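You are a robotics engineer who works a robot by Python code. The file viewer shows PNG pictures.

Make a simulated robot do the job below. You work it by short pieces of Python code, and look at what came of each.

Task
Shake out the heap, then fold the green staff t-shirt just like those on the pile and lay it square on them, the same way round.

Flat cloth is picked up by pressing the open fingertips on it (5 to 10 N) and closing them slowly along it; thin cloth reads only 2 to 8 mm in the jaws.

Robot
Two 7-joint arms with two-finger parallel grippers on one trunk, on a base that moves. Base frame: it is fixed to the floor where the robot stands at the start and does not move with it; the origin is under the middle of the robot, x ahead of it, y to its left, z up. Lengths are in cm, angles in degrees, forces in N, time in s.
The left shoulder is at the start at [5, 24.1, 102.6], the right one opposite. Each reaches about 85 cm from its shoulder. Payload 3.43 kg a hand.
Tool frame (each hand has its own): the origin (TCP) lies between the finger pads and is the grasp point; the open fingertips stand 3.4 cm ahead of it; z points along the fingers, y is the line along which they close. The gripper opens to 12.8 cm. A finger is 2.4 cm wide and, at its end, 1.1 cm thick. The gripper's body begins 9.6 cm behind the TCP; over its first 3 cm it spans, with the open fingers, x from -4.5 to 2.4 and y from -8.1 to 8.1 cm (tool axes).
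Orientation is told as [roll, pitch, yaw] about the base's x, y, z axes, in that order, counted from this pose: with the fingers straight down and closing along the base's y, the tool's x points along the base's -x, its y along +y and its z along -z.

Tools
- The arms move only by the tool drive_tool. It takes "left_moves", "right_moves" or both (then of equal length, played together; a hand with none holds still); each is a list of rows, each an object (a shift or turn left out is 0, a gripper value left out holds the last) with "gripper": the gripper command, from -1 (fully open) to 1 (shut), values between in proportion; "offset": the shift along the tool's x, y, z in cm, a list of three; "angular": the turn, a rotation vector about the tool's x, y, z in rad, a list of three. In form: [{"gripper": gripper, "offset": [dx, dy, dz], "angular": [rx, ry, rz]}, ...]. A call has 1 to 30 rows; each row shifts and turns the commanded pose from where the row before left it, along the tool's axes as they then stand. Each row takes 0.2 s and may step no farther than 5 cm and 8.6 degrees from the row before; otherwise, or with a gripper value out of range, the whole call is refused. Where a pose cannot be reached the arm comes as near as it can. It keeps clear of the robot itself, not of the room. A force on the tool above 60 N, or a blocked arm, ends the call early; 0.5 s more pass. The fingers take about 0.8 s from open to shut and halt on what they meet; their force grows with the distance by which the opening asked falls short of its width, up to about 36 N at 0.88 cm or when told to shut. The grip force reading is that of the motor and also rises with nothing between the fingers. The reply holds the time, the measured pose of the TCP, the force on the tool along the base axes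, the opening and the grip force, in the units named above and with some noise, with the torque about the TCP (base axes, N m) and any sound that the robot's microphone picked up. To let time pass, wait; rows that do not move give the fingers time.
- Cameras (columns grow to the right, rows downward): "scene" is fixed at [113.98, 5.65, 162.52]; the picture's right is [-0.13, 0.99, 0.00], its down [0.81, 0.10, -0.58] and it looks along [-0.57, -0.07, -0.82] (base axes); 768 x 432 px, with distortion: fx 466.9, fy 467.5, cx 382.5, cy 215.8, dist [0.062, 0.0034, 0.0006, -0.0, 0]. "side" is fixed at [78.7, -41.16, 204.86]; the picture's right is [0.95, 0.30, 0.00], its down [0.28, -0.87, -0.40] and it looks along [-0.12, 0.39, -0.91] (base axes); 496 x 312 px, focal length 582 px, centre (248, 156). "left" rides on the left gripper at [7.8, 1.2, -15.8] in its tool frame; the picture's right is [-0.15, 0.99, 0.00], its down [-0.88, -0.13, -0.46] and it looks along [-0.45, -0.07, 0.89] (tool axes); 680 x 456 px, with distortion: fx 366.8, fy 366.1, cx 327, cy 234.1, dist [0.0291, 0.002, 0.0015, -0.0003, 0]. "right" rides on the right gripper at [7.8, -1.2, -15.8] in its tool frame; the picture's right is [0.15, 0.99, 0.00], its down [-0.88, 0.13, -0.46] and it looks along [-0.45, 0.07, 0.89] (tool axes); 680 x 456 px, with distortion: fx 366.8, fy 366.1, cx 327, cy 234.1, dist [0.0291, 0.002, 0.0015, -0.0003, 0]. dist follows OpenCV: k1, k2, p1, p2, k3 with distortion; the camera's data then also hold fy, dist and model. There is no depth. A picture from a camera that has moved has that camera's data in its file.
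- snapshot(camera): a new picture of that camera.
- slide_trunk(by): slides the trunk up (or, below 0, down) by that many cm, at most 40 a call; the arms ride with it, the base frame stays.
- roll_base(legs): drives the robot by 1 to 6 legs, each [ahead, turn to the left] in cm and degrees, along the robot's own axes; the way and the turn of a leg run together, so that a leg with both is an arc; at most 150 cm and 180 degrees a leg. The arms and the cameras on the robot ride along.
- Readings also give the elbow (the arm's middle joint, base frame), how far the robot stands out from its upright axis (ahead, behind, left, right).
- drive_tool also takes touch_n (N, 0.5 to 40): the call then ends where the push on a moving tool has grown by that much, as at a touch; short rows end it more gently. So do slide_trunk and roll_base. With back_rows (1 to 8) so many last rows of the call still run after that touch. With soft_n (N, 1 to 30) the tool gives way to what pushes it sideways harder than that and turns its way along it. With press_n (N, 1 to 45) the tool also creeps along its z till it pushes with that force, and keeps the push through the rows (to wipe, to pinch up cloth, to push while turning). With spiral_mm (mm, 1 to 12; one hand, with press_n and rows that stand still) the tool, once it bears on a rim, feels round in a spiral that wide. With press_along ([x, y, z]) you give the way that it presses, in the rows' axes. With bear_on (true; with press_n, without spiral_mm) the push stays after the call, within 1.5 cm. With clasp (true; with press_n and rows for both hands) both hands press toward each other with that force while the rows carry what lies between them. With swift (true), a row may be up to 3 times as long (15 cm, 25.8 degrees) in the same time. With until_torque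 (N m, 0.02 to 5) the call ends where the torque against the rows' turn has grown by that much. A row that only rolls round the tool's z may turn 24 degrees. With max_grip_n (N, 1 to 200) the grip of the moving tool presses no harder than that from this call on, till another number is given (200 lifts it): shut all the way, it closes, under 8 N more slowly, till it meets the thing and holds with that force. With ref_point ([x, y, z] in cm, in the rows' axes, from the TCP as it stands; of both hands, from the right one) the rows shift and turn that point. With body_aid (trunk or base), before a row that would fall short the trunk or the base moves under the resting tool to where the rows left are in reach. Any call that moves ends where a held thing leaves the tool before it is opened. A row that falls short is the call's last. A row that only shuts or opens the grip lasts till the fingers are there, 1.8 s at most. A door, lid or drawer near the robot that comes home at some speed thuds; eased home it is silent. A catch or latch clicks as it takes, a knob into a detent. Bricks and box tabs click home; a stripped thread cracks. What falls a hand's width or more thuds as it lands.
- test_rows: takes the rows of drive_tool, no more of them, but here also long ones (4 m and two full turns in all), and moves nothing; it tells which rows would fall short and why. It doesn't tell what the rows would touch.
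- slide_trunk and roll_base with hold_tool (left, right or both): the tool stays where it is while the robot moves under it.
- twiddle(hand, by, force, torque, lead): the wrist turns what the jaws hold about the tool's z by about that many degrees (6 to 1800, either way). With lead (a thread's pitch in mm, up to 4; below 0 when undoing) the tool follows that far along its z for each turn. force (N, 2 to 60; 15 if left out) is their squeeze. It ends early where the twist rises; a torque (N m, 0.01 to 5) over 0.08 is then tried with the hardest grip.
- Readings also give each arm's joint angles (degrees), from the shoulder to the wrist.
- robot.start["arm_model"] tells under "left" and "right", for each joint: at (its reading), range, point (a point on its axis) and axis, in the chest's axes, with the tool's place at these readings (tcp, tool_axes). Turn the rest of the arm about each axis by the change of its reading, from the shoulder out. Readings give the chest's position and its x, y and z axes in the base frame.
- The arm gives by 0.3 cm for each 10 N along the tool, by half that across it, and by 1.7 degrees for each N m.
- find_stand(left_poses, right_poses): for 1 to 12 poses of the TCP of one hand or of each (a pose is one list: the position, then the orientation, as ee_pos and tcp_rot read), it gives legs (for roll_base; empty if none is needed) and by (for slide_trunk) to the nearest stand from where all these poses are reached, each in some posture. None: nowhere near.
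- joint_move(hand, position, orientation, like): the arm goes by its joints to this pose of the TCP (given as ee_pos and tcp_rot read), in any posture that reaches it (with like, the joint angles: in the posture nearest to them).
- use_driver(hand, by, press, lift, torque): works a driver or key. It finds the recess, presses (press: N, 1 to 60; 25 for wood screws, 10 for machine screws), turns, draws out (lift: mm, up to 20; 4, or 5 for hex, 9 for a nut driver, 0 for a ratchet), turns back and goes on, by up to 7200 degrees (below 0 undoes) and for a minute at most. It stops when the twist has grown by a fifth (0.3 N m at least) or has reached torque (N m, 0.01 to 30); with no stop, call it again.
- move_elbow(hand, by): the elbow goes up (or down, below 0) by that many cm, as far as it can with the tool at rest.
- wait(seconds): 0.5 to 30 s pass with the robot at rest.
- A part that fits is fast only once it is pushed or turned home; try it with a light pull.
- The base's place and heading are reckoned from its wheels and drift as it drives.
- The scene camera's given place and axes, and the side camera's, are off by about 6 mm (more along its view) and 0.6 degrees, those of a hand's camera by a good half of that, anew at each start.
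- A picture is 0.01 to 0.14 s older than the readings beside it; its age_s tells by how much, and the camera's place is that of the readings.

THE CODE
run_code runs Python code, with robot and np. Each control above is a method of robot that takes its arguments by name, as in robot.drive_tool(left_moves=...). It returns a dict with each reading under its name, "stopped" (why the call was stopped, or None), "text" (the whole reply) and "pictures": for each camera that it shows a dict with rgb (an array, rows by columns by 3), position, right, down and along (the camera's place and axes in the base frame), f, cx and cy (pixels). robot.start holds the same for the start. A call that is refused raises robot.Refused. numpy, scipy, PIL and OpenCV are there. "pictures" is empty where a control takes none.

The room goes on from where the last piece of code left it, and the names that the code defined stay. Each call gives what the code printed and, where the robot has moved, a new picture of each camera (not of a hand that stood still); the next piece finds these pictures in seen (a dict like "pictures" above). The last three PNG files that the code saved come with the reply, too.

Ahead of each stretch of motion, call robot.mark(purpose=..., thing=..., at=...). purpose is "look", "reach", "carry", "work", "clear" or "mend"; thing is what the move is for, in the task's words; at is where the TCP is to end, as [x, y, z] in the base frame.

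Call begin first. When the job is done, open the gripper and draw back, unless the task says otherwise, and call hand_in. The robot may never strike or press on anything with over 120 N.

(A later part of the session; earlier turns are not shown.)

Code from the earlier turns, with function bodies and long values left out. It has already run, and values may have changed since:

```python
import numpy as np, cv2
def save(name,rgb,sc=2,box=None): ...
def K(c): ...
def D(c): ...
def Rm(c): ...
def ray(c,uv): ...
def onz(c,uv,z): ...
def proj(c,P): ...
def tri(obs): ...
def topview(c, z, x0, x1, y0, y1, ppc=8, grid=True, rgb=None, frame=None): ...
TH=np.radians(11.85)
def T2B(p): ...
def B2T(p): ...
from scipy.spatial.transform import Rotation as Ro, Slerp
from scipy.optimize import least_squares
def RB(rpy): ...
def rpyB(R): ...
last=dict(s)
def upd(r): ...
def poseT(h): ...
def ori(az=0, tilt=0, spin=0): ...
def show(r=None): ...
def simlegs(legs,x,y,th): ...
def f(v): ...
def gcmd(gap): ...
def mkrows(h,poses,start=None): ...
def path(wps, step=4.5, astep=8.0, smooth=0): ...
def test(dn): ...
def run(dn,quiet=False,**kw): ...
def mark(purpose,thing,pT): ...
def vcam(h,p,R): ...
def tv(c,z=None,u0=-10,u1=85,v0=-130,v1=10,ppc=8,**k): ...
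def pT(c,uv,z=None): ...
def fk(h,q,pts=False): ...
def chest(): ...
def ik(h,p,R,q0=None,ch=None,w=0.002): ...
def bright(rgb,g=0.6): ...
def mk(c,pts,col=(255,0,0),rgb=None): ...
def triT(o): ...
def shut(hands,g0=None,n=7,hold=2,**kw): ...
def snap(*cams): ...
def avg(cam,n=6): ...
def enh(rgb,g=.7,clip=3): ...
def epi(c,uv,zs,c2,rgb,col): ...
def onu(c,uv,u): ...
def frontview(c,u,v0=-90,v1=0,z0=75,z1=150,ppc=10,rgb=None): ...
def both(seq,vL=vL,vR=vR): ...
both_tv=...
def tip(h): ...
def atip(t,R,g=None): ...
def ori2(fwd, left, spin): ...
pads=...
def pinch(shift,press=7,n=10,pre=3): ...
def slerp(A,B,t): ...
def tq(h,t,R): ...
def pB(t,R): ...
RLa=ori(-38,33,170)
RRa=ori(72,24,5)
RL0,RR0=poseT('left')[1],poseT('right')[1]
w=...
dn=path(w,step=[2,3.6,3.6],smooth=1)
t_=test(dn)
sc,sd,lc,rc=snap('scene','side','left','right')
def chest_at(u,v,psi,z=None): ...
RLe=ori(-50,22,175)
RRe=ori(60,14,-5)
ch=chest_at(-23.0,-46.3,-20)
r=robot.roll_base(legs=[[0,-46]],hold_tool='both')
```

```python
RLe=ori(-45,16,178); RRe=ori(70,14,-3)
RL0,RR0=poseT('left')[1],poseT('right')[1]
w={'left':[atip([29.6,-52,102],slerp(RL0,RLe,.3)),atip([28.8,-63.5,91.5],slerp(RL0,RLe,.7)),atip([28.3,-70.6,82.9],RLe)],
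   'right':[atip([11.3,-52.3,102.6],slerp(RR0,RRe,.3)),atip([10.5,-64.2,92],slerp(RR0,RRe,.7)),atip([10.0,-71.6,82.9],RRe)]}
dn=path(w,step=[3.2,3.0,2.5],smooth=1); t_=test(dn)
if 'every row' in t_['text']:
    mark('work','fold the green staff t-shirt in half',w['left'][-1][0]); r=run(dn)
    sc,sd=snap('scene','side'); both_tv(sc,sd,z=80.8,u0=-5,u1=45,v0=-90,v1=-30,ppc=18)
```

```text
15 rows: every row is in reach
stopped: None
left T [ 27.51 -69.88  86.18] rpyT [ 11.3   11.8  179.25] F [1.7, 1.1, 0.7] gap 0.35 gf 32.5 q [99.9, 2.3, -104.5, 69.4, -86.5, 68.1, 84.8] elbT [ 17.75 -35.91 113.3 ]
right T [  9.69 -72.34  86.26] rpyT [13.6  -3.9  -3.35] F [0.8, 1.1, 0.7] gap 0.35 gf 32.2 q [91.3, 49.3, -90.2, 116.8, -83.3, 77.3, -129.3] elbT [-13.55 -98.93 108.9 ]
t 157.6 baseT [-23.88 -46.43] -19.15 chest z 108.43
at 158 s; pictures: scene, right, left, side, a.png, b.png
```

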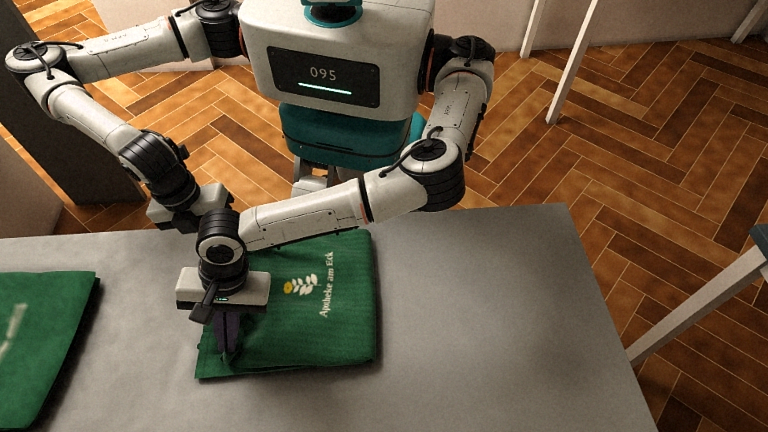

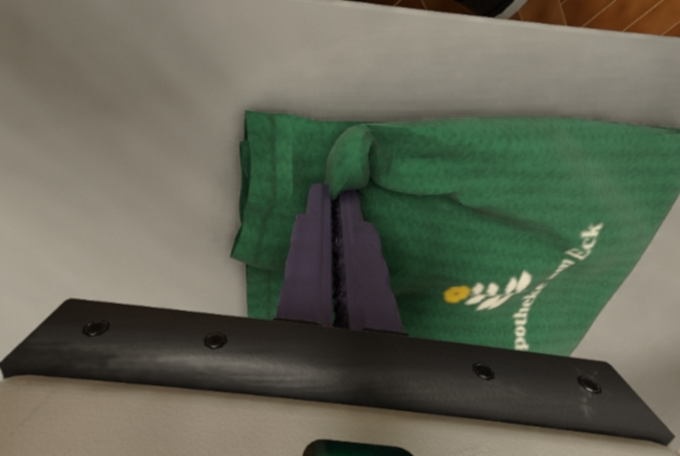

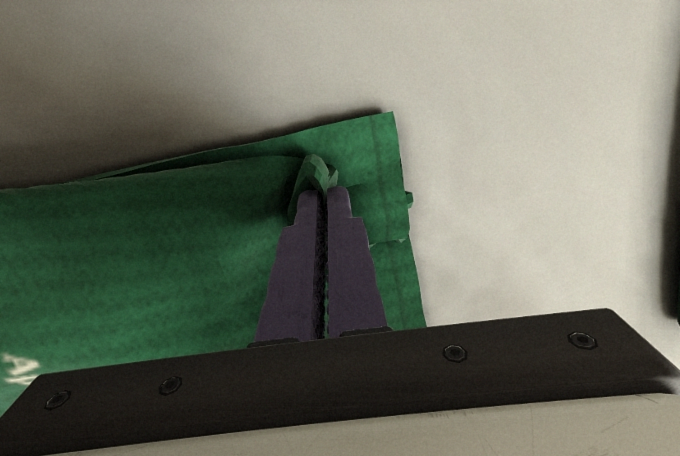

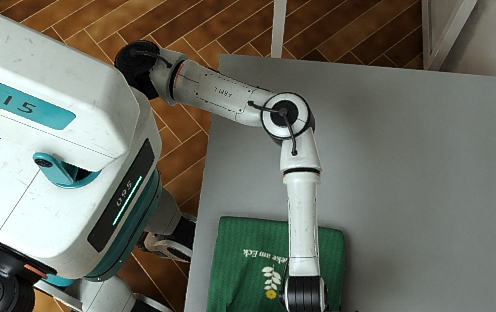

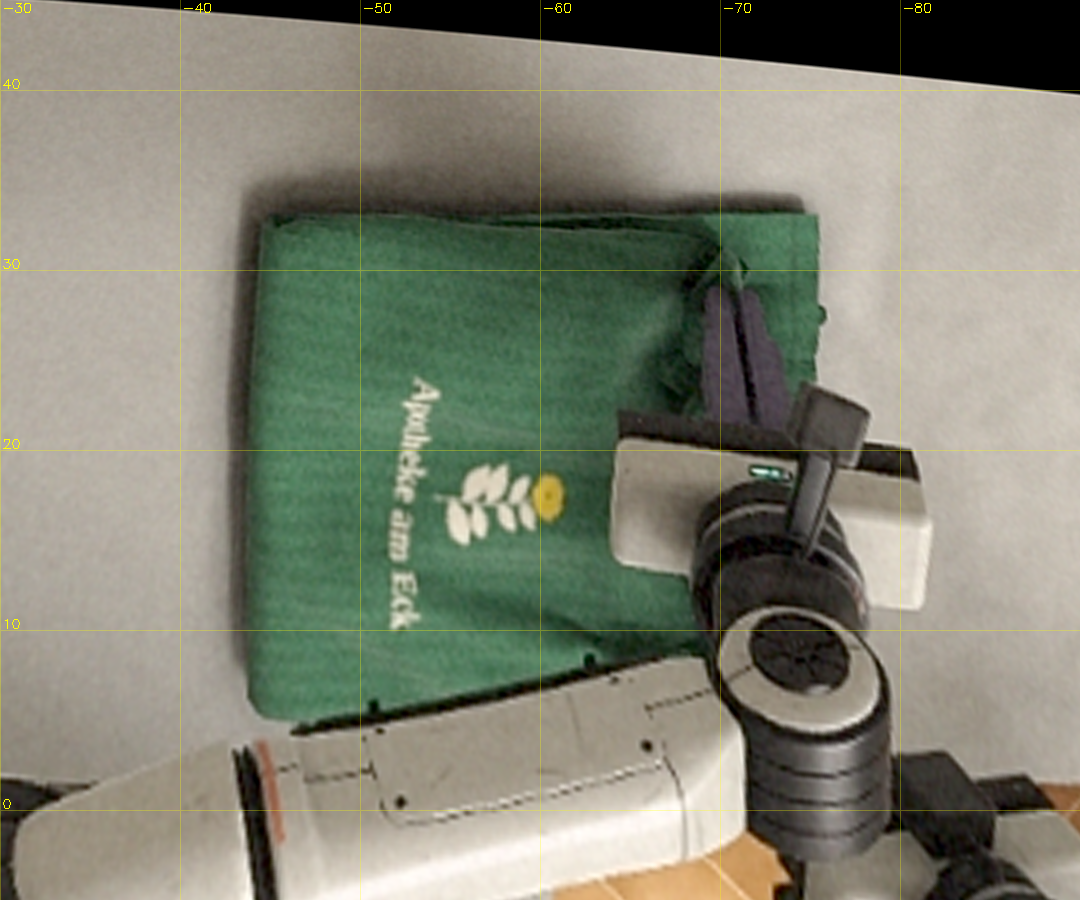

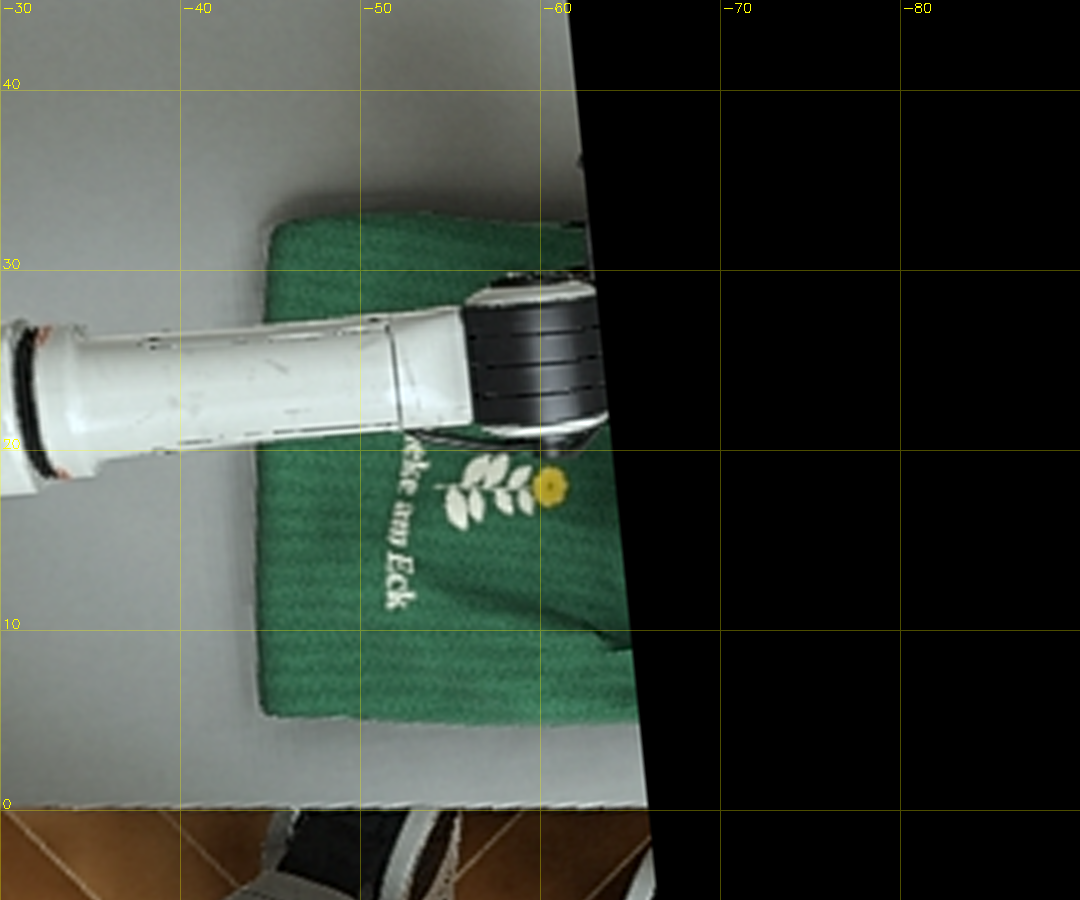

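```python
RL1,RR1=poseT('left')[1],poseT('right')[1]; g=gcmd(2.8)
dn={'left':[atip([28.4,-71.7,82.6],RL1,1.0),atip([28.5,-72.7,82.2],RL1,1.0),atip([28.5,-72.7,82.2],RL1,g)],'right':[atip([9.9,-72.7,82.6],RR1,1.0),atip([9.7,-73.7,82.2],RR1,1.0),atip([9.7,-73.7,82.2],RR1,g)]}
r=run(dn,quiet=True); show(r)
RL2=ori(-45,22,178)
w={'left':[atip([30.3,-78.5,82.9],RL2,g),atip([30.8,-80,86],RL2,g),atip([31,-74,93],RL2,gcmd(5))],'right':[atip([7.9,-79.5,82.9],RR1,g),atip([7.4,-81,86],RR1,g),atip([7.5,-77,93],RR1,gcmd(5))]}
dn=path(w,step=[1.3,2,3.5]); t_=test(dn)
if 'every row' in t_['text']:
    mark('clear','shoulders of the green staff t-shirt',w['left'][-1][0]); r=run(dn)
    sc,sd=snap('scene','side'); both_tv(sc,sd,z=80.8,u0=-5,u1=45,v0=-90,v1=-30,ppc=18)
```

```text
stopped: None
left T [ 27.9  -72.08  85.47] rpyT [ 11.2   11.6  179.25] F [2.2, 1.2, 0.2] gap 2.83 gf 0.0 q [98.0, -2.4, -104.2, 61.8, -86.0, 68.3, 82.0] elbT [ 16.83 -38.37 112.3 ]
right T [  9.42 -74.51  85.48] rpyT [13.4  -4.1  -3.35] F [0.7, 2.4, 0.4] gap 2.83 gf 0.1 q [90.2, 52.6, -90.4, 116.6, -83.9, 77.2, -132.9] elbT [-15.13 -99.62 108.5 ]
t 165.8 baseT [-23.88 -46.43] -19.15 chest z 108.42
10 rows: every row is in reach
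stopped: None
left T [ 30.09 -73.09  96.13] rpyT [ 15.2   16.   179.95] F [2.0, 1.0, -0.3] gap 5.04 gf 0.0 q [106.3, -1.9, -98.7, 58.8, -84.0, 72.7, 78.3] elbT [ 16.13 -37.82 117.  ]
right T [  7.26 -77.8   96.28] rpyT [13.4  -3.9  -3.45] F [1.3, -0.8, -1.1] gap 5.04 gf 0.0 q [100.5, 57.8, -82.0, 115.3, -70.5, 90.6, -136.0] elbT [ -18.18 -100.51  112.2 ]
t 168.3 baseT [-23.88 -46.43] -19.15 chest z 108.59
at 168 s; pictures: scene, right, left, side, a.png, b.png
```

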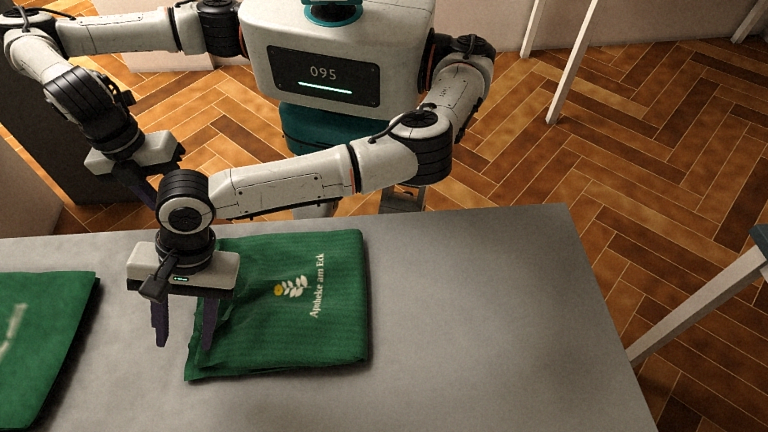

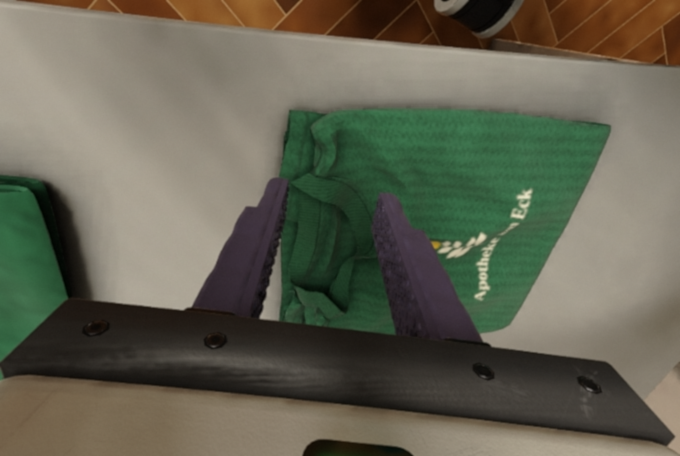

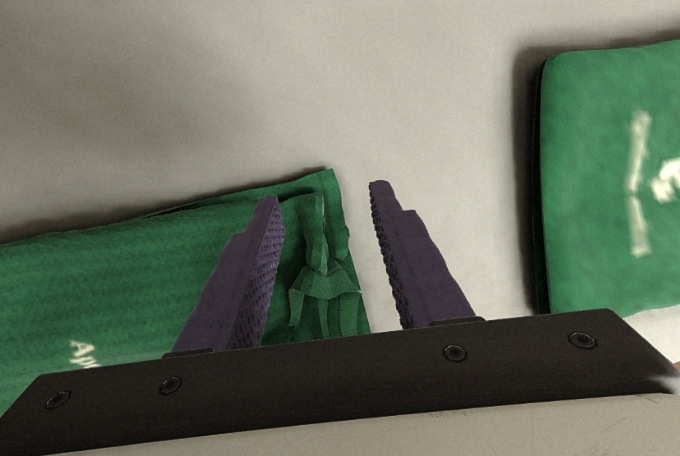

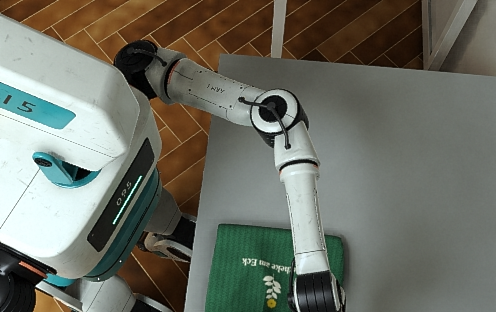

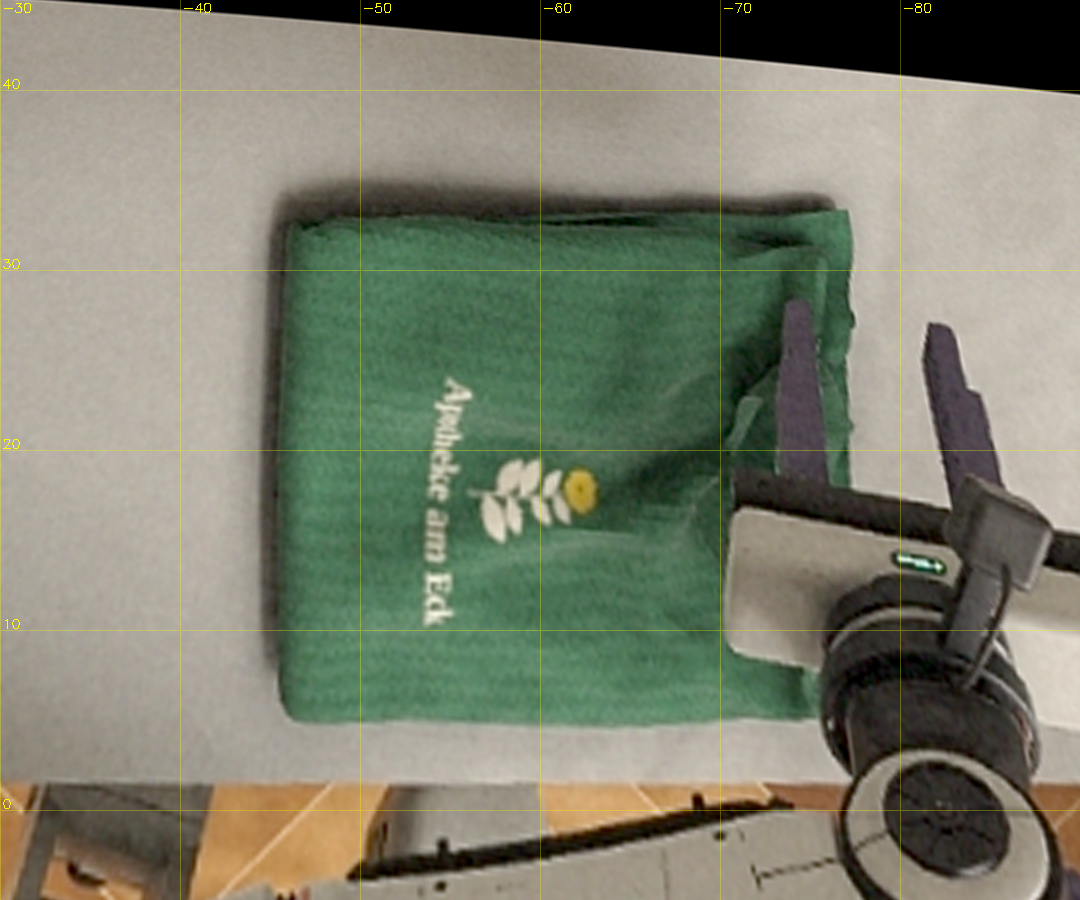

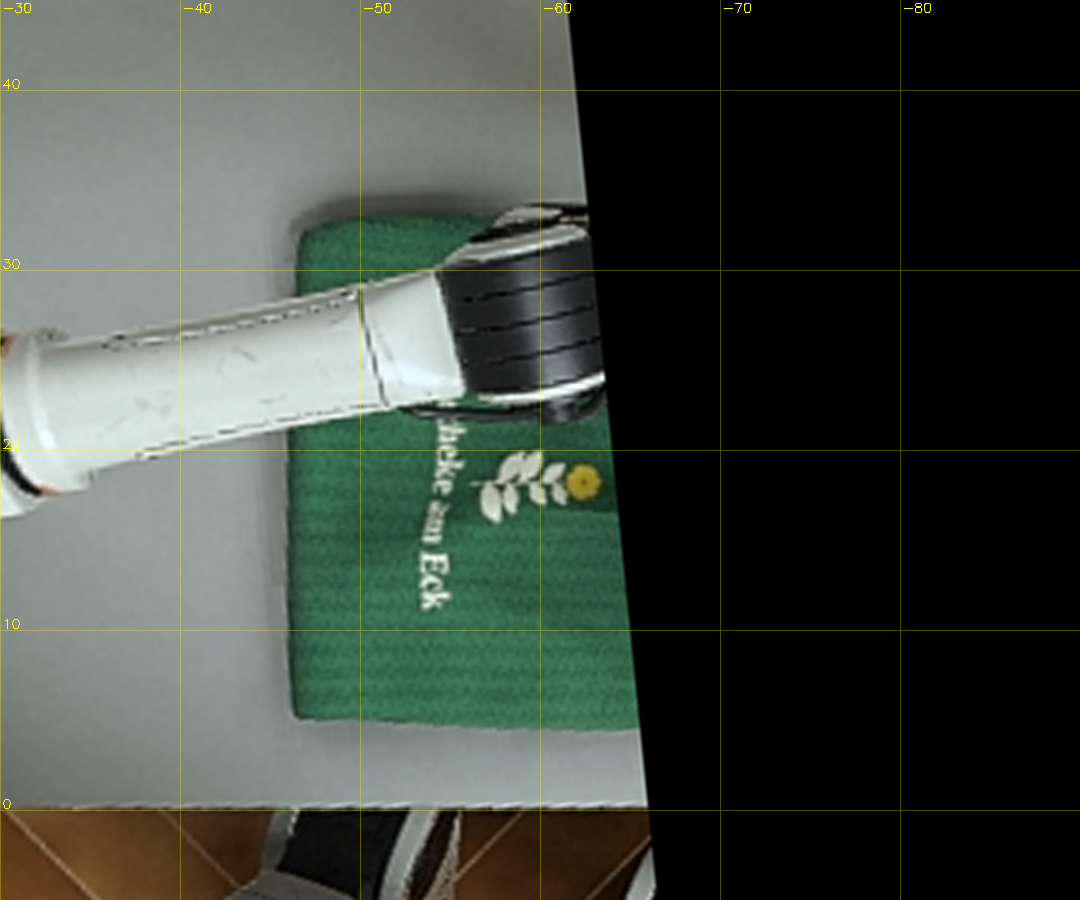

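```python
def lean(R,deg):
    # lean about the tool's x so that the fingers point toward -v
    c=[R@Ro.from_rotvec([np.radians(a),0,0]).as_matrix() for a in (deg,-deg)]
    return min(c,key=lambda M:M[1,2])
for aR,tR_ in ((0,0),(0,12),(15,10),(15,18),(25,15),(25,25),(40,20)):
    for ln in (0,7):
        RL_=lean(ori(-10,6,170),ln); RR_=lean(ori(aR,tR_,aR),ln)
        dn={'left':[atip([29,-46.5,87],RL_,0.),atip([29,-46.5,80.5],RL_,0.),atip([29,-49,80.5],RL_,0.)],'right':[atip([9.2,-46.2,87],RR_,0.),atip([9.2,-46.2,80.5],RR_,0.),atip([9.2,-49,80.5],RR_,0.)]}
        t=robot.test_rows(**{h+'_moves':mkrows(h,dn[h]) for h in dn})['text']
        print(aR,tR_,ln,' | '.join(x[:125] for x in t.split('\n')))
```

```text
0 0 0 every row is in reach
0 0 7 every row is in reach
0 12 0 every row is in reach
0 12 7 every row is in reach
15 10 0 every row is in reach
15 10 7 every row is in reach
15 18 0 every row is in reach
15 18 7 every row is in reach
25 15 0 every row is in reach
25 15 7 every row is in reach
25 25 0 every row is in reach
25 25 7 every row is in reach
40 20 0 every row is in reach
40 20 7 every row is in reach
at 168 s; pictures: scene, side
```

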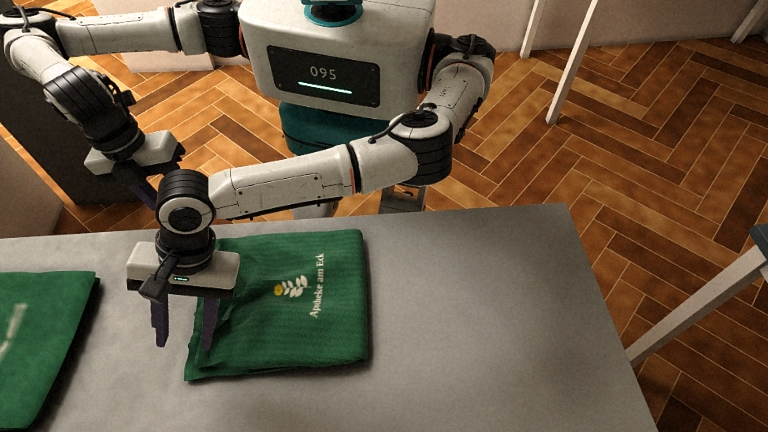

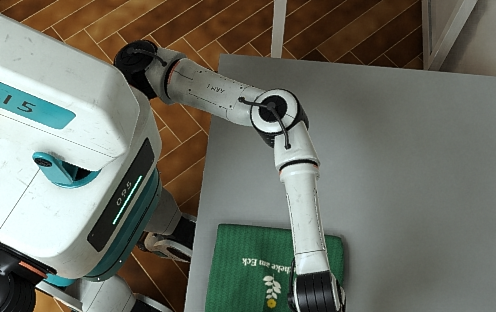

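```python
RLg=lean(ori(0,5,180),7); RRg=lean(ori(0,5,0),7)
tL=np.array([28.8,-46.3,87.5]); tR=np.array([9.0,-46.0,87.5])
w={'left':[atip([29.5,-56,92],RLg,gcmd(6)),atip(tL,RLg,gcmd(6))],'right':[atip([8.5,-57,92],slerp(poseT('right')[1],RRg,.7),gcmd(6)),atip(tR,RRg,gcmd(6))]}
dn=path(w,smooth=2); t_=test(dn)
if 'every row' in t_['text']:
    mark('reach','folded green staff t-shirt',atip(tL,RLg)[0]); r=run(dn)
    sc,sd,lc,rc=snap('scene','side','left','right')
    save('a.png',mk(lc,pads(tL,RLg,6,80.2),rgb=bright(lc['rgb'],.65)),2); save('b.png',mk(rc,pads(tR,RRg,6,80.2),rgb=bright(rc['rgb'],.65)),2)
    save('c.png',tv(sc,80.8,-5,45,-90,-30,18,rgb=bright(sc['rgb'],.6)),1)
```

```text
8 rows: every row is in reach
stopped: None
left T [ 28.5  -45.92  90.85] rpyT [  7.2    4.8  179.75] F [1.1, -0.8, -0.2] gap 6.05 gf 0.0 q [107.3, 42.6, -102.6, 100.9, -80.6, 78.8, 75.5] elbT [ 17.27 -14.35 115.3 ]
right T [  8.61 -45.57  90.91] rpyT [-7.   -5.   -0.25] F [-0.7, -0.4, 0.2] gap 6.05 gf 0.0 q [107.7, -11.9, -92.5, 95.2, -78.5, 89.2, -92.6] elbT [  2.86 -72.33 117.6 ]
t 170.4 baseT [-23.88 -46.43] -19.15 chest z 108.58
at 170 s; pictures: scene, right, left, side, a.png, b.png, c.png
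```

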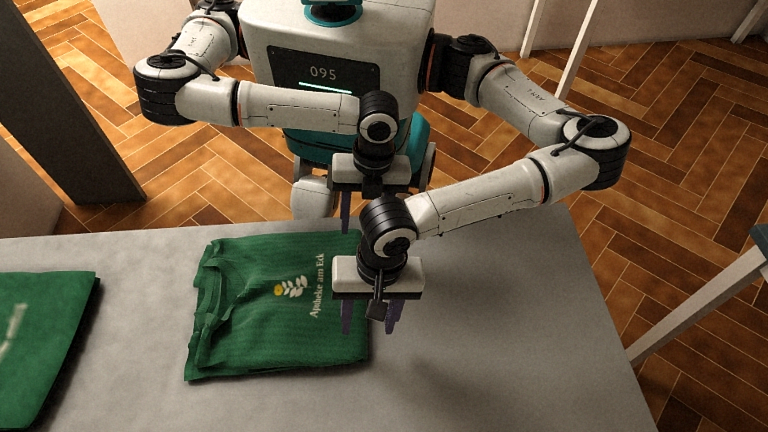

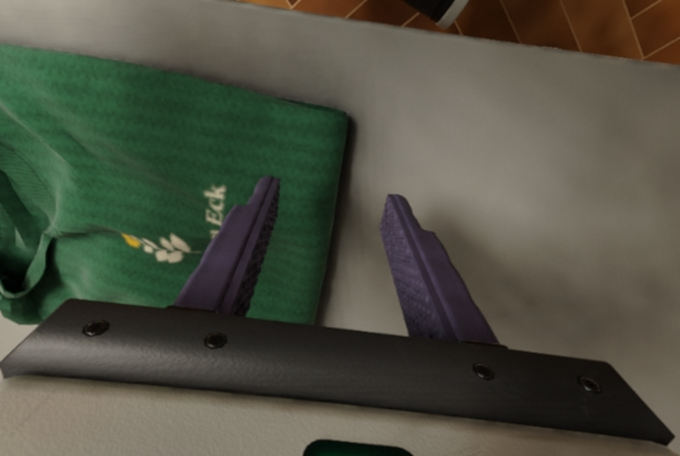

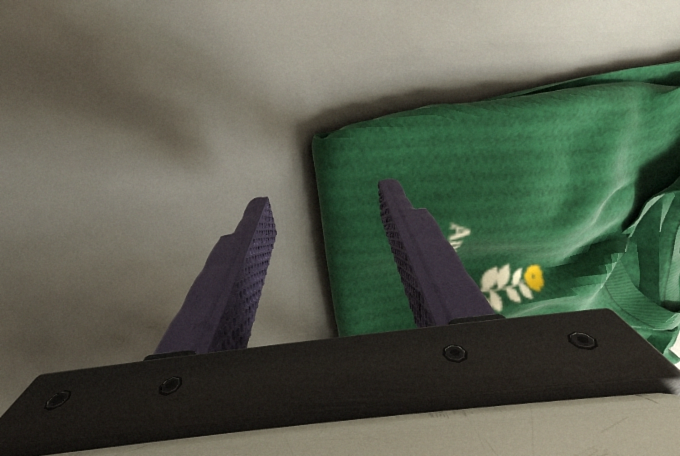

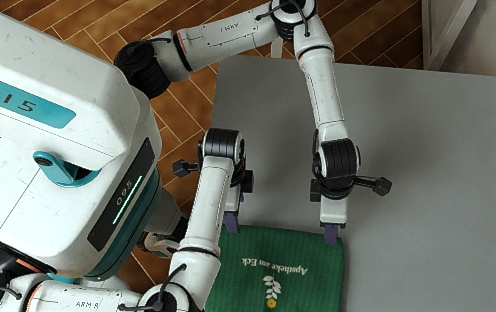

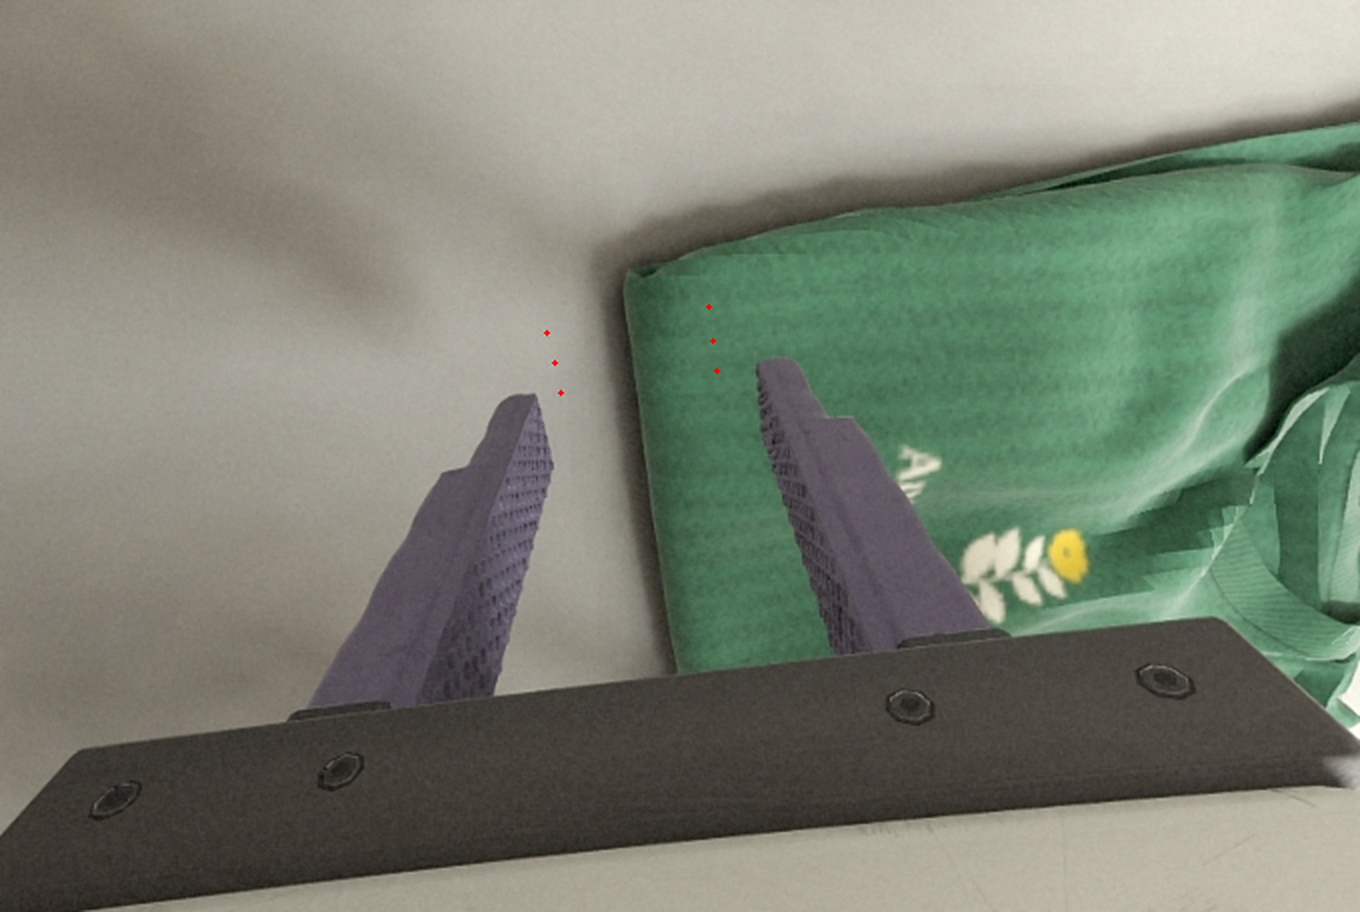

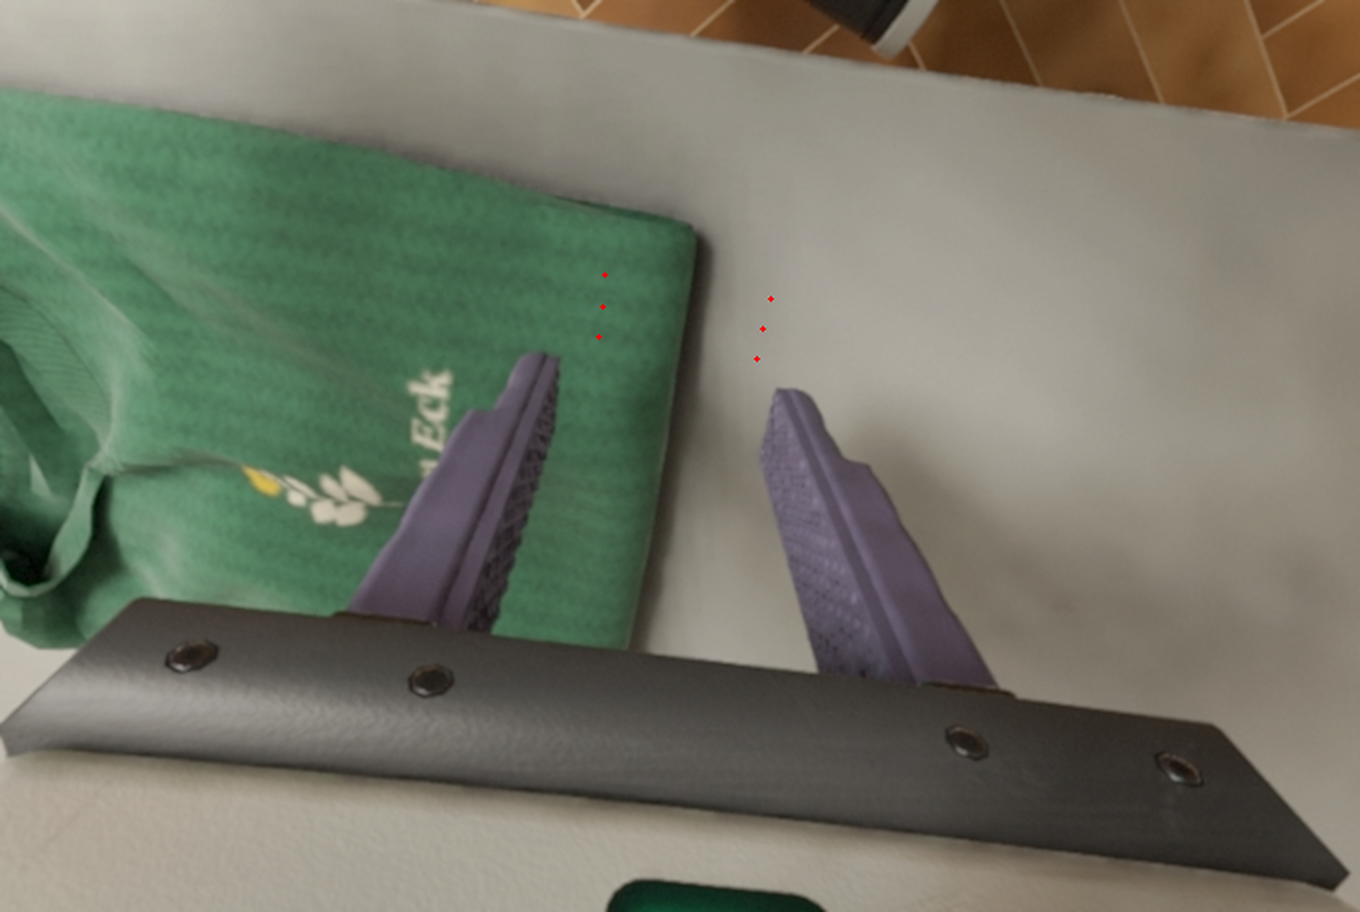

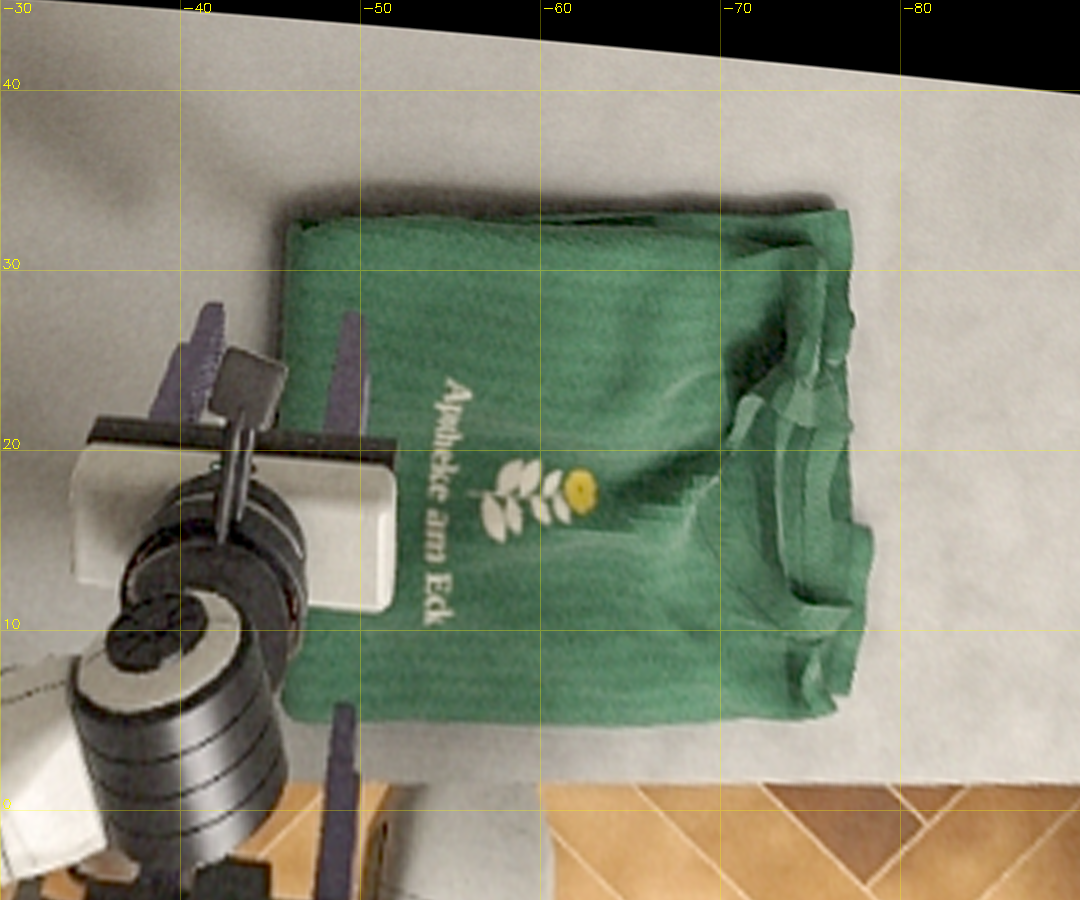

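```python
print('flower',triT([(sc,(278.5,290)),(lc,(533.5,278)),(rc,(130,240))]),'A',triT([(sc,(314,314)),(lc,(460,230))]))
tL=np.array([28.8,-46.8,82.4]); tR=np.array([9.0,-46.4,82.4])
dn=path({'left':[atip(tL,RLg)],'right':[atip(tR,RRg)]},step=2.2); r=run(dn,quiet=True)
d=np.array([0,0,-2.4])
dn=path({'left':[atip(tL+d,RLg)],'right':[atip(tR+d,RRg)]},step=0.3); r=run(dn,touch_n=5)
print(tip('left'),tip('right'),RLg[:,1],RRg[:,1])
if r['stopped']:
    mark('work','pinch the fold of the green staff t-shirt',poseT('left')[0])
    def hshift(R,d): return R.T@np.array(d,float)
    r=pinch({'left':hshift(RLg,[0,-2.2,-0.15]),'right':hshift(RRg,[0,-2.2,-0.15])},press=8,n=11,pre=4)
    print(tip('left'),tip('right'))
```

```text
flower (array([ 18.25, -61.93,  82.64]), [0.47, 0.39, 0.13]) A (array([ 25.08, -54.75,  85.67]), [0.36, 0.36])
stopped: stopped in row 8 (right hand): the force on the tool changed by as much as was asked; the commanded pose now lies on the row's line, as far along as the tool got
left T [ 28.49 -46.41  83.99] rpyT [  7.1    5.2  179.85] F [1.4, 1.4, 0.7] gap 6.05 gf 0.1 q [101.3, 41.4, -107.1, 101.6, -87.1, 71.0, 77.8] elbT [ 18.03 -15.12 112.8 ]
right T [  8.74 -45.99  84.  ] rpyT [-6.9  -5.    0.05] F [-1.1, -1.4, 2.7] gap 6.05 gf 0.1 q [101.6, -12.5, -100.3, 96.8, -85.2, 82.9, -90.9] elbT [  3.68 -72.3  114.2 ]
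t 173.6 baseT [-23.88 -46.43] -19.15 chest z 108.53
[ 28.79 -46.83  80.63] [  9.04 -46.39  80.64] [-0.01 -0.99  0.12] [ 0.01  0.99 -0.12]
stopped: None
left T [ 28.45 -48.59  84.1 ] rpyT [   7.      5.3  -179.85] F [-0.7, 3.5, 6.1] gap 0.88 gf 15.8 q [100.7, 37.4, -106.2, 98.9, -86.9, 71.3, 79.5] elbT [ 18.62 -17.19 112.8 ]
right T [  8.62 -48.04  84.14] rpyT [-6.9  -5.1   0.15] F [-1.1, 2.5, 7.8] gap 0.66 gf 29.8 q [102.0, -8.7, -100.6, 100.4, -85.7, 82.6, -91.1] elbT [  3.47 -74.3  114.5 ]
t 177.2 baseT [-23.88 -46.43] -19.15 chest z 108.54
[ 28.76 -49.    80.74] [  8.92 -48.45  80.78]
at 177 s; pictures: scene, right, left, side
```

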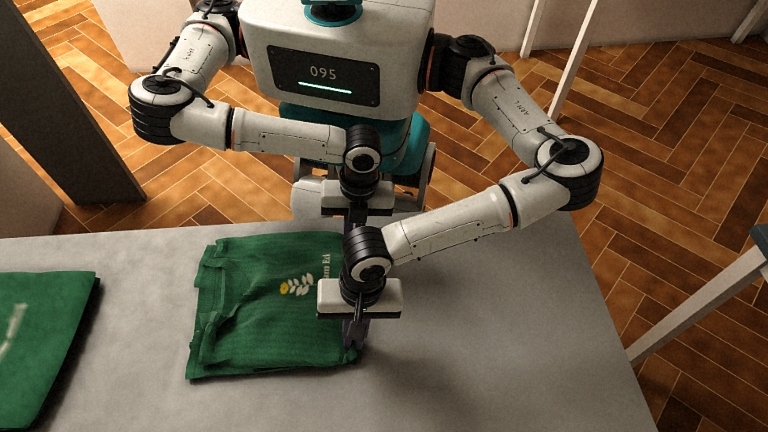

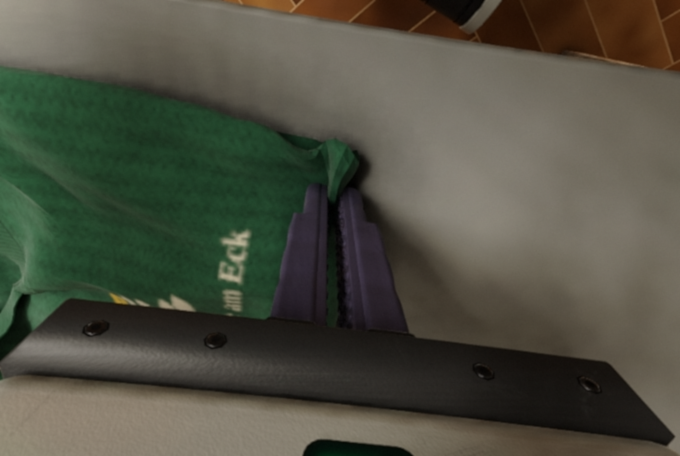

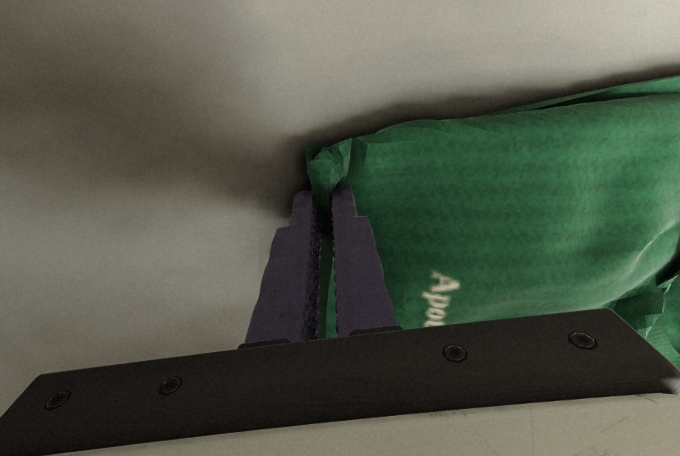

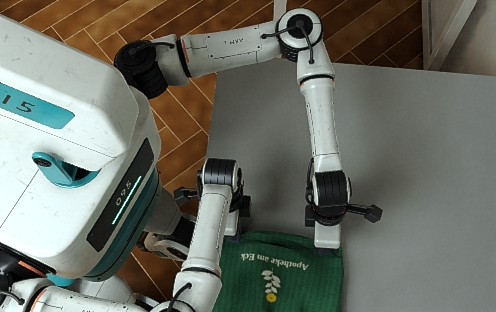

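```python
RLa=ori(-45,26,180); RRa=ori(-30,14,0)
RL0,RR0=poseT('left')[1],poseT('right')[1]
w={'left':[atip([28.9,-50,84],RL0),atip([29.1,-61,95],slerp(RL0,RLa,.55)),atip([29.1,-69,106],RLa)],
   'right':[atip([8.9,-49.6,84],RR0),atip([8.9,-60.8,95],slerp(RR0,RRa,.55)),atip([8.9,-69,106],RRa)]}
dn=path(w,step=[1.8,3.2,3.2],smooth=1); t_=test(dn)
if 'every row' in t_['text']:
    mark('carry','folded green staff t-shirt',w['left'][-1][0]+[0,0,14]); r=run(dn)
    if not r['stopped']:
        r=robot.slide_trunk(by=14); show(r)
    sc,sd,lc,rc=snap('scene','side','left','right')
    save('a.png',enh(sc['rgb'],.55,2),3,(60,100,400,432))
```

```text
12 rows: every row is in reach
stopped: None
left T [ 28.21 -68.05 108.58] rpyT [  19.     17.6  -177.25] F [1.4, -0.3, -0.3] gap 0.8 gf 13.5 q [118.1, 8.1, -91.9, 69.5, -79.6, 80.7, 82.1] elbT [ 15.53 -31.97 123.  ]
right T [  8.33 -68.71 108.93] rpyT [ -7.   -11.6    0.65] F [0.2, -1.4, -2.3] gap 0.63 gf 28.1 q [125.9, 30.9, -84.4, 109.1, -66.1, 102.1, -118.2] elbT [-10.46 -91.5  124.9 ]
t 183.1 baseT [-23.88 -46.43] -19.15 chest z 108.5
stopped: None
left T [ 28.26 -68.09 122.43] rpyT [  18.9    17.6  -177.25] F [0.7, 1.6, -1.7] gap 0.8 gf 13.9 q [118.2, 8.1, -92.4, 69.6, -79.3, 80.3, 82.2] elbT [ 15.52 -31.97 137.2 ]
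right T [  8.37 -68.73 122.81] rpyT [ -7.   -11.6    0.65] F [0.0, -0.3, -1.2] gap 0.63 gf 27.5 q [125.7, 31.0, -84.4, 109.3, -66.3, 101.9, -118.1] elbT [-10.39 -91.62 138.81]
t 185.5 baseT [-23.88 -46.43] -19.15 chest z 122.57
at 186 s; pictures: scene, right, left, side, a.png
```

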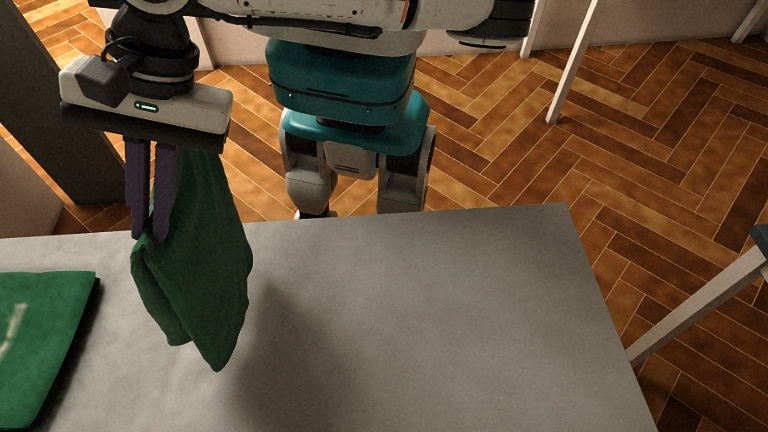

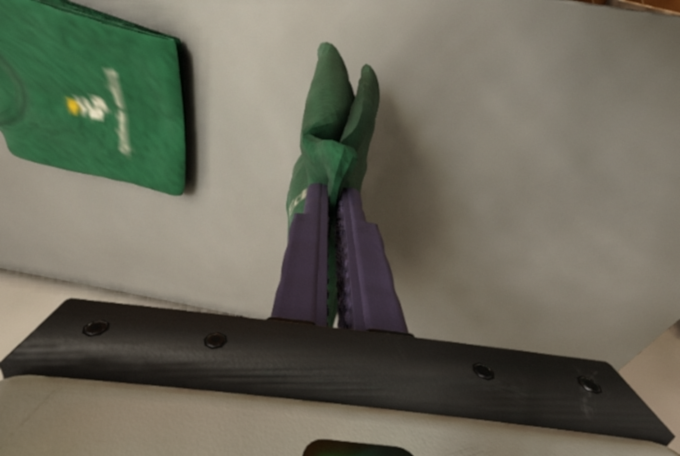

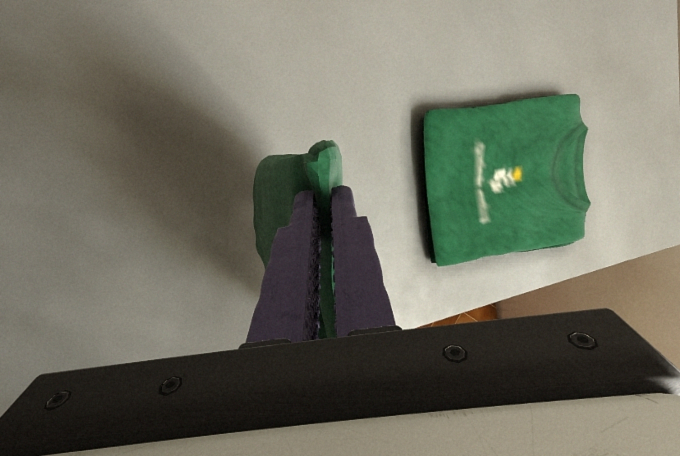

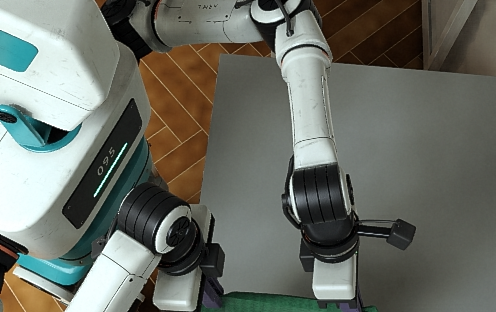

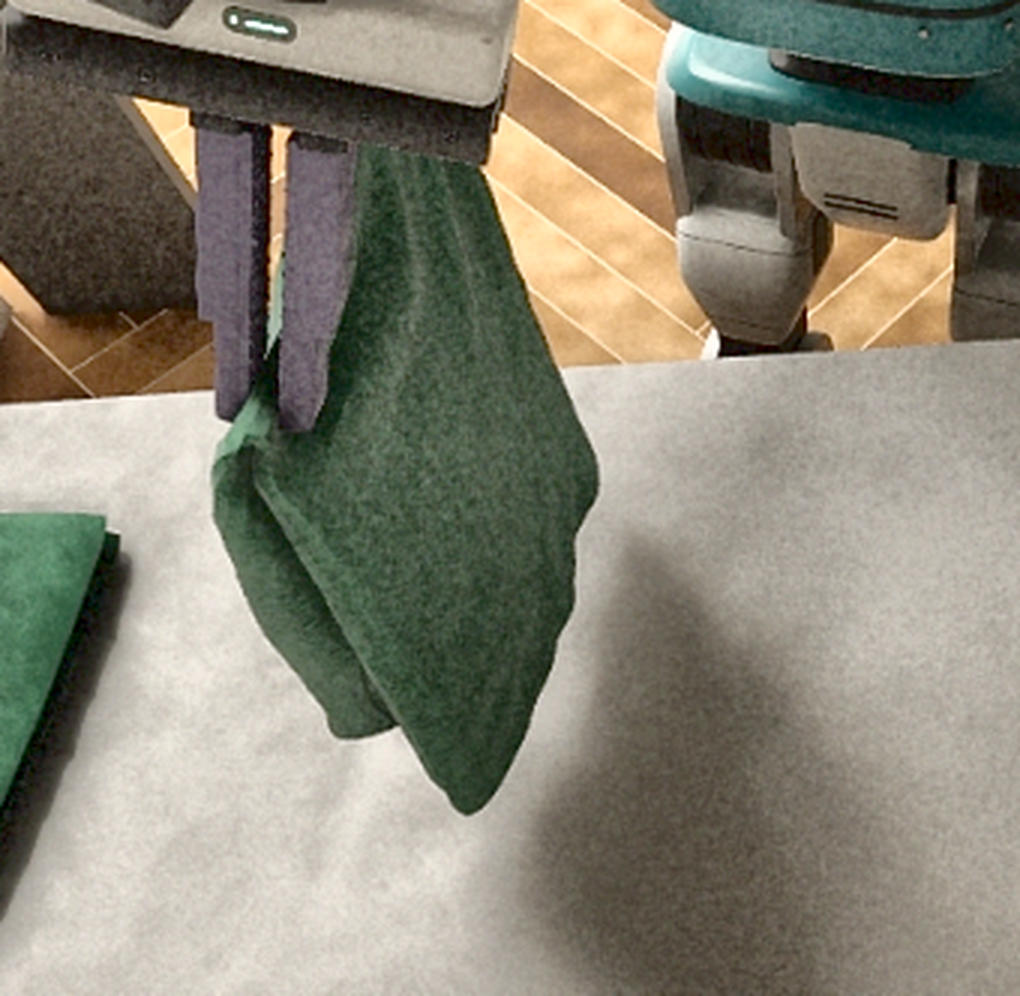

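```python
b=last['robot x, y, heading']; st=B2T([b[0],b[1],0]); psi=b[2]-np.degrees(TH)
goal=np.array([-23.6,-97.5]); gpsi=-15
def f(v): return simlegs([[-5,v[0]],[v[1],0],[7,gpsi-psi-v[0]]],st[0],st[1],np.radians(psi))[:2]-goal
v=least_squares(f,[-70,45]).x; legs=[[-5,round(float(v[0]),1)],[round(float(v[1]),1),0],[7,round(float(gpsi-psi-v[0]),1)]]; print(legs)
ch=chest_at(goal[0]+.4,goal[1],gpsi)
for h,t,R in (('left',[34,-135.5,118],ori(-55,52,180)),('left',[34,-135.5,114],ori(-55,50,180)),('left',[35.8,-101,85],lean(ori(0,6,177),15)),('right',[14,-134.5,118],ori(-50,20,-3)),('right',[15.7,-100,85],lean(ori(0,6,-3),15))):
    print(h,ik(h,atip(t,R)[0],R,ch=ch))
print(triT([(sc,(217,371)),(lc,(258,160))]), triT([(sc,(252,262)),(rc,(367,65))]))
```

```text
[[-5, -71.9], [49.7, 0], [7, 76.1]]
left (array([108.26,  -8.09, -95.06,  55.96, -96.49,  47.39,  88.32]), np.float64(0.0006050638188179824))
left (array([105.16,  -8.63, -96.88,  56.1 , -97.94,  46.39,  89.12]), np.float64(0.0006777304323645301))
left (array([  85.98,   29.29, -105.42,   76.04,  -86.25,   56.68,   57.03]), np.float64(0.0007402694630644865))
right (array([ 124.16,   47.94,  -92.36,  107.99,  -81.23,  106.3 , -134.17]), np.float64(0.00032886459617382315))
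right (array([  90.35,  -15.22, -112.14,   80.36,  -93.41,   82.16,  -94.53]), np.float64(0.0010057063717150293))
(array([ 34.61, -69.2 ,  88.1 ]), [0.23, 0.23]) (array([ 10.84, -68.53,  79.92]), [0.61, 0.61])
at 186 s; pictures: none, as the robot has not moved
```

```python
sc=avg('scene',3); lc=avg('left',2); rc=avg('right',2)
def rayT(c,uv,zs): return np.array([pT(c,uv,z) for z in zs])
zs=(84,86,88,90,92,94)
print('top far',rayT(sc,(178,346),zs)); print('hem far',rayT(sc,(216,371),zs)); print('hem near',rayT(sc,(253,260),zs))
print('rc top',rayT(rc,(326,43),zs)); print('rc hem',rayT(rc,(367,65),zs))
print(tip('left'),tip('right'))
save('a.png',enh(rc['rgb'],.6,2),5,(260,25,410,260)); save('b.png',enh(lc['rgb'],.6,2),6,(230,120,380,300))
```

```text
top far [[ 28.49 -77.8   84.  ]
 [ 29.28 -76.97  86.  ]
 [ 30.07 -76.15  88.  ]
 [ 30.87 -75.33  90.  ]
 [ 31.66 -74.5   92.  ]
 [ 32.46 -73.68  94.  ]]
hem far [[ 33.31 -70.9   84.  ]
 [ 33.99 -70.25  86.  ]
 [ 34.66 -69.6   88.  ]
 [ 35.33 -68.95  90.  ]
 [ 36.   -68.31  92.  ]
 [ 36.67 -67.66  94.  ]]
hem near [[ 12.69 -66.67  84.  ]
 [ 13.88 -66.13  86.  ]
 [ 15.08 -65.59  88.  ]
 [ 16.27 -65.05  90.  ]
 [ 17.47 -64.51  92.  ]
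 [ 18.67 -63.97  94.  ]]
rc top [[  8.35 -74.84  84.  ]
 [  7.94 -74.59  86.  ]
 [  7.53 -74.33  88.  ]
 [  7.12 -74.07  90.  ]
 [  6.72 -73.82  92.  ]
 [  6.31 -73.56  94.  ]]
rc hem [[ 10.08 -69.04  84.  ]
 [  9.6  -69.01  86.  ]
 [  9.13 -68.97  88.  ]
 [  8.66 -68.94  90.  ]
 [  8.18 -68.9   92.  ]
 [  7.71 -68.86  94.  ]]
[ 29.28 -69.15 119.36] [  9.06 -69.14 119.5 ]
at 188 s; pictures: a.png, b.png
```

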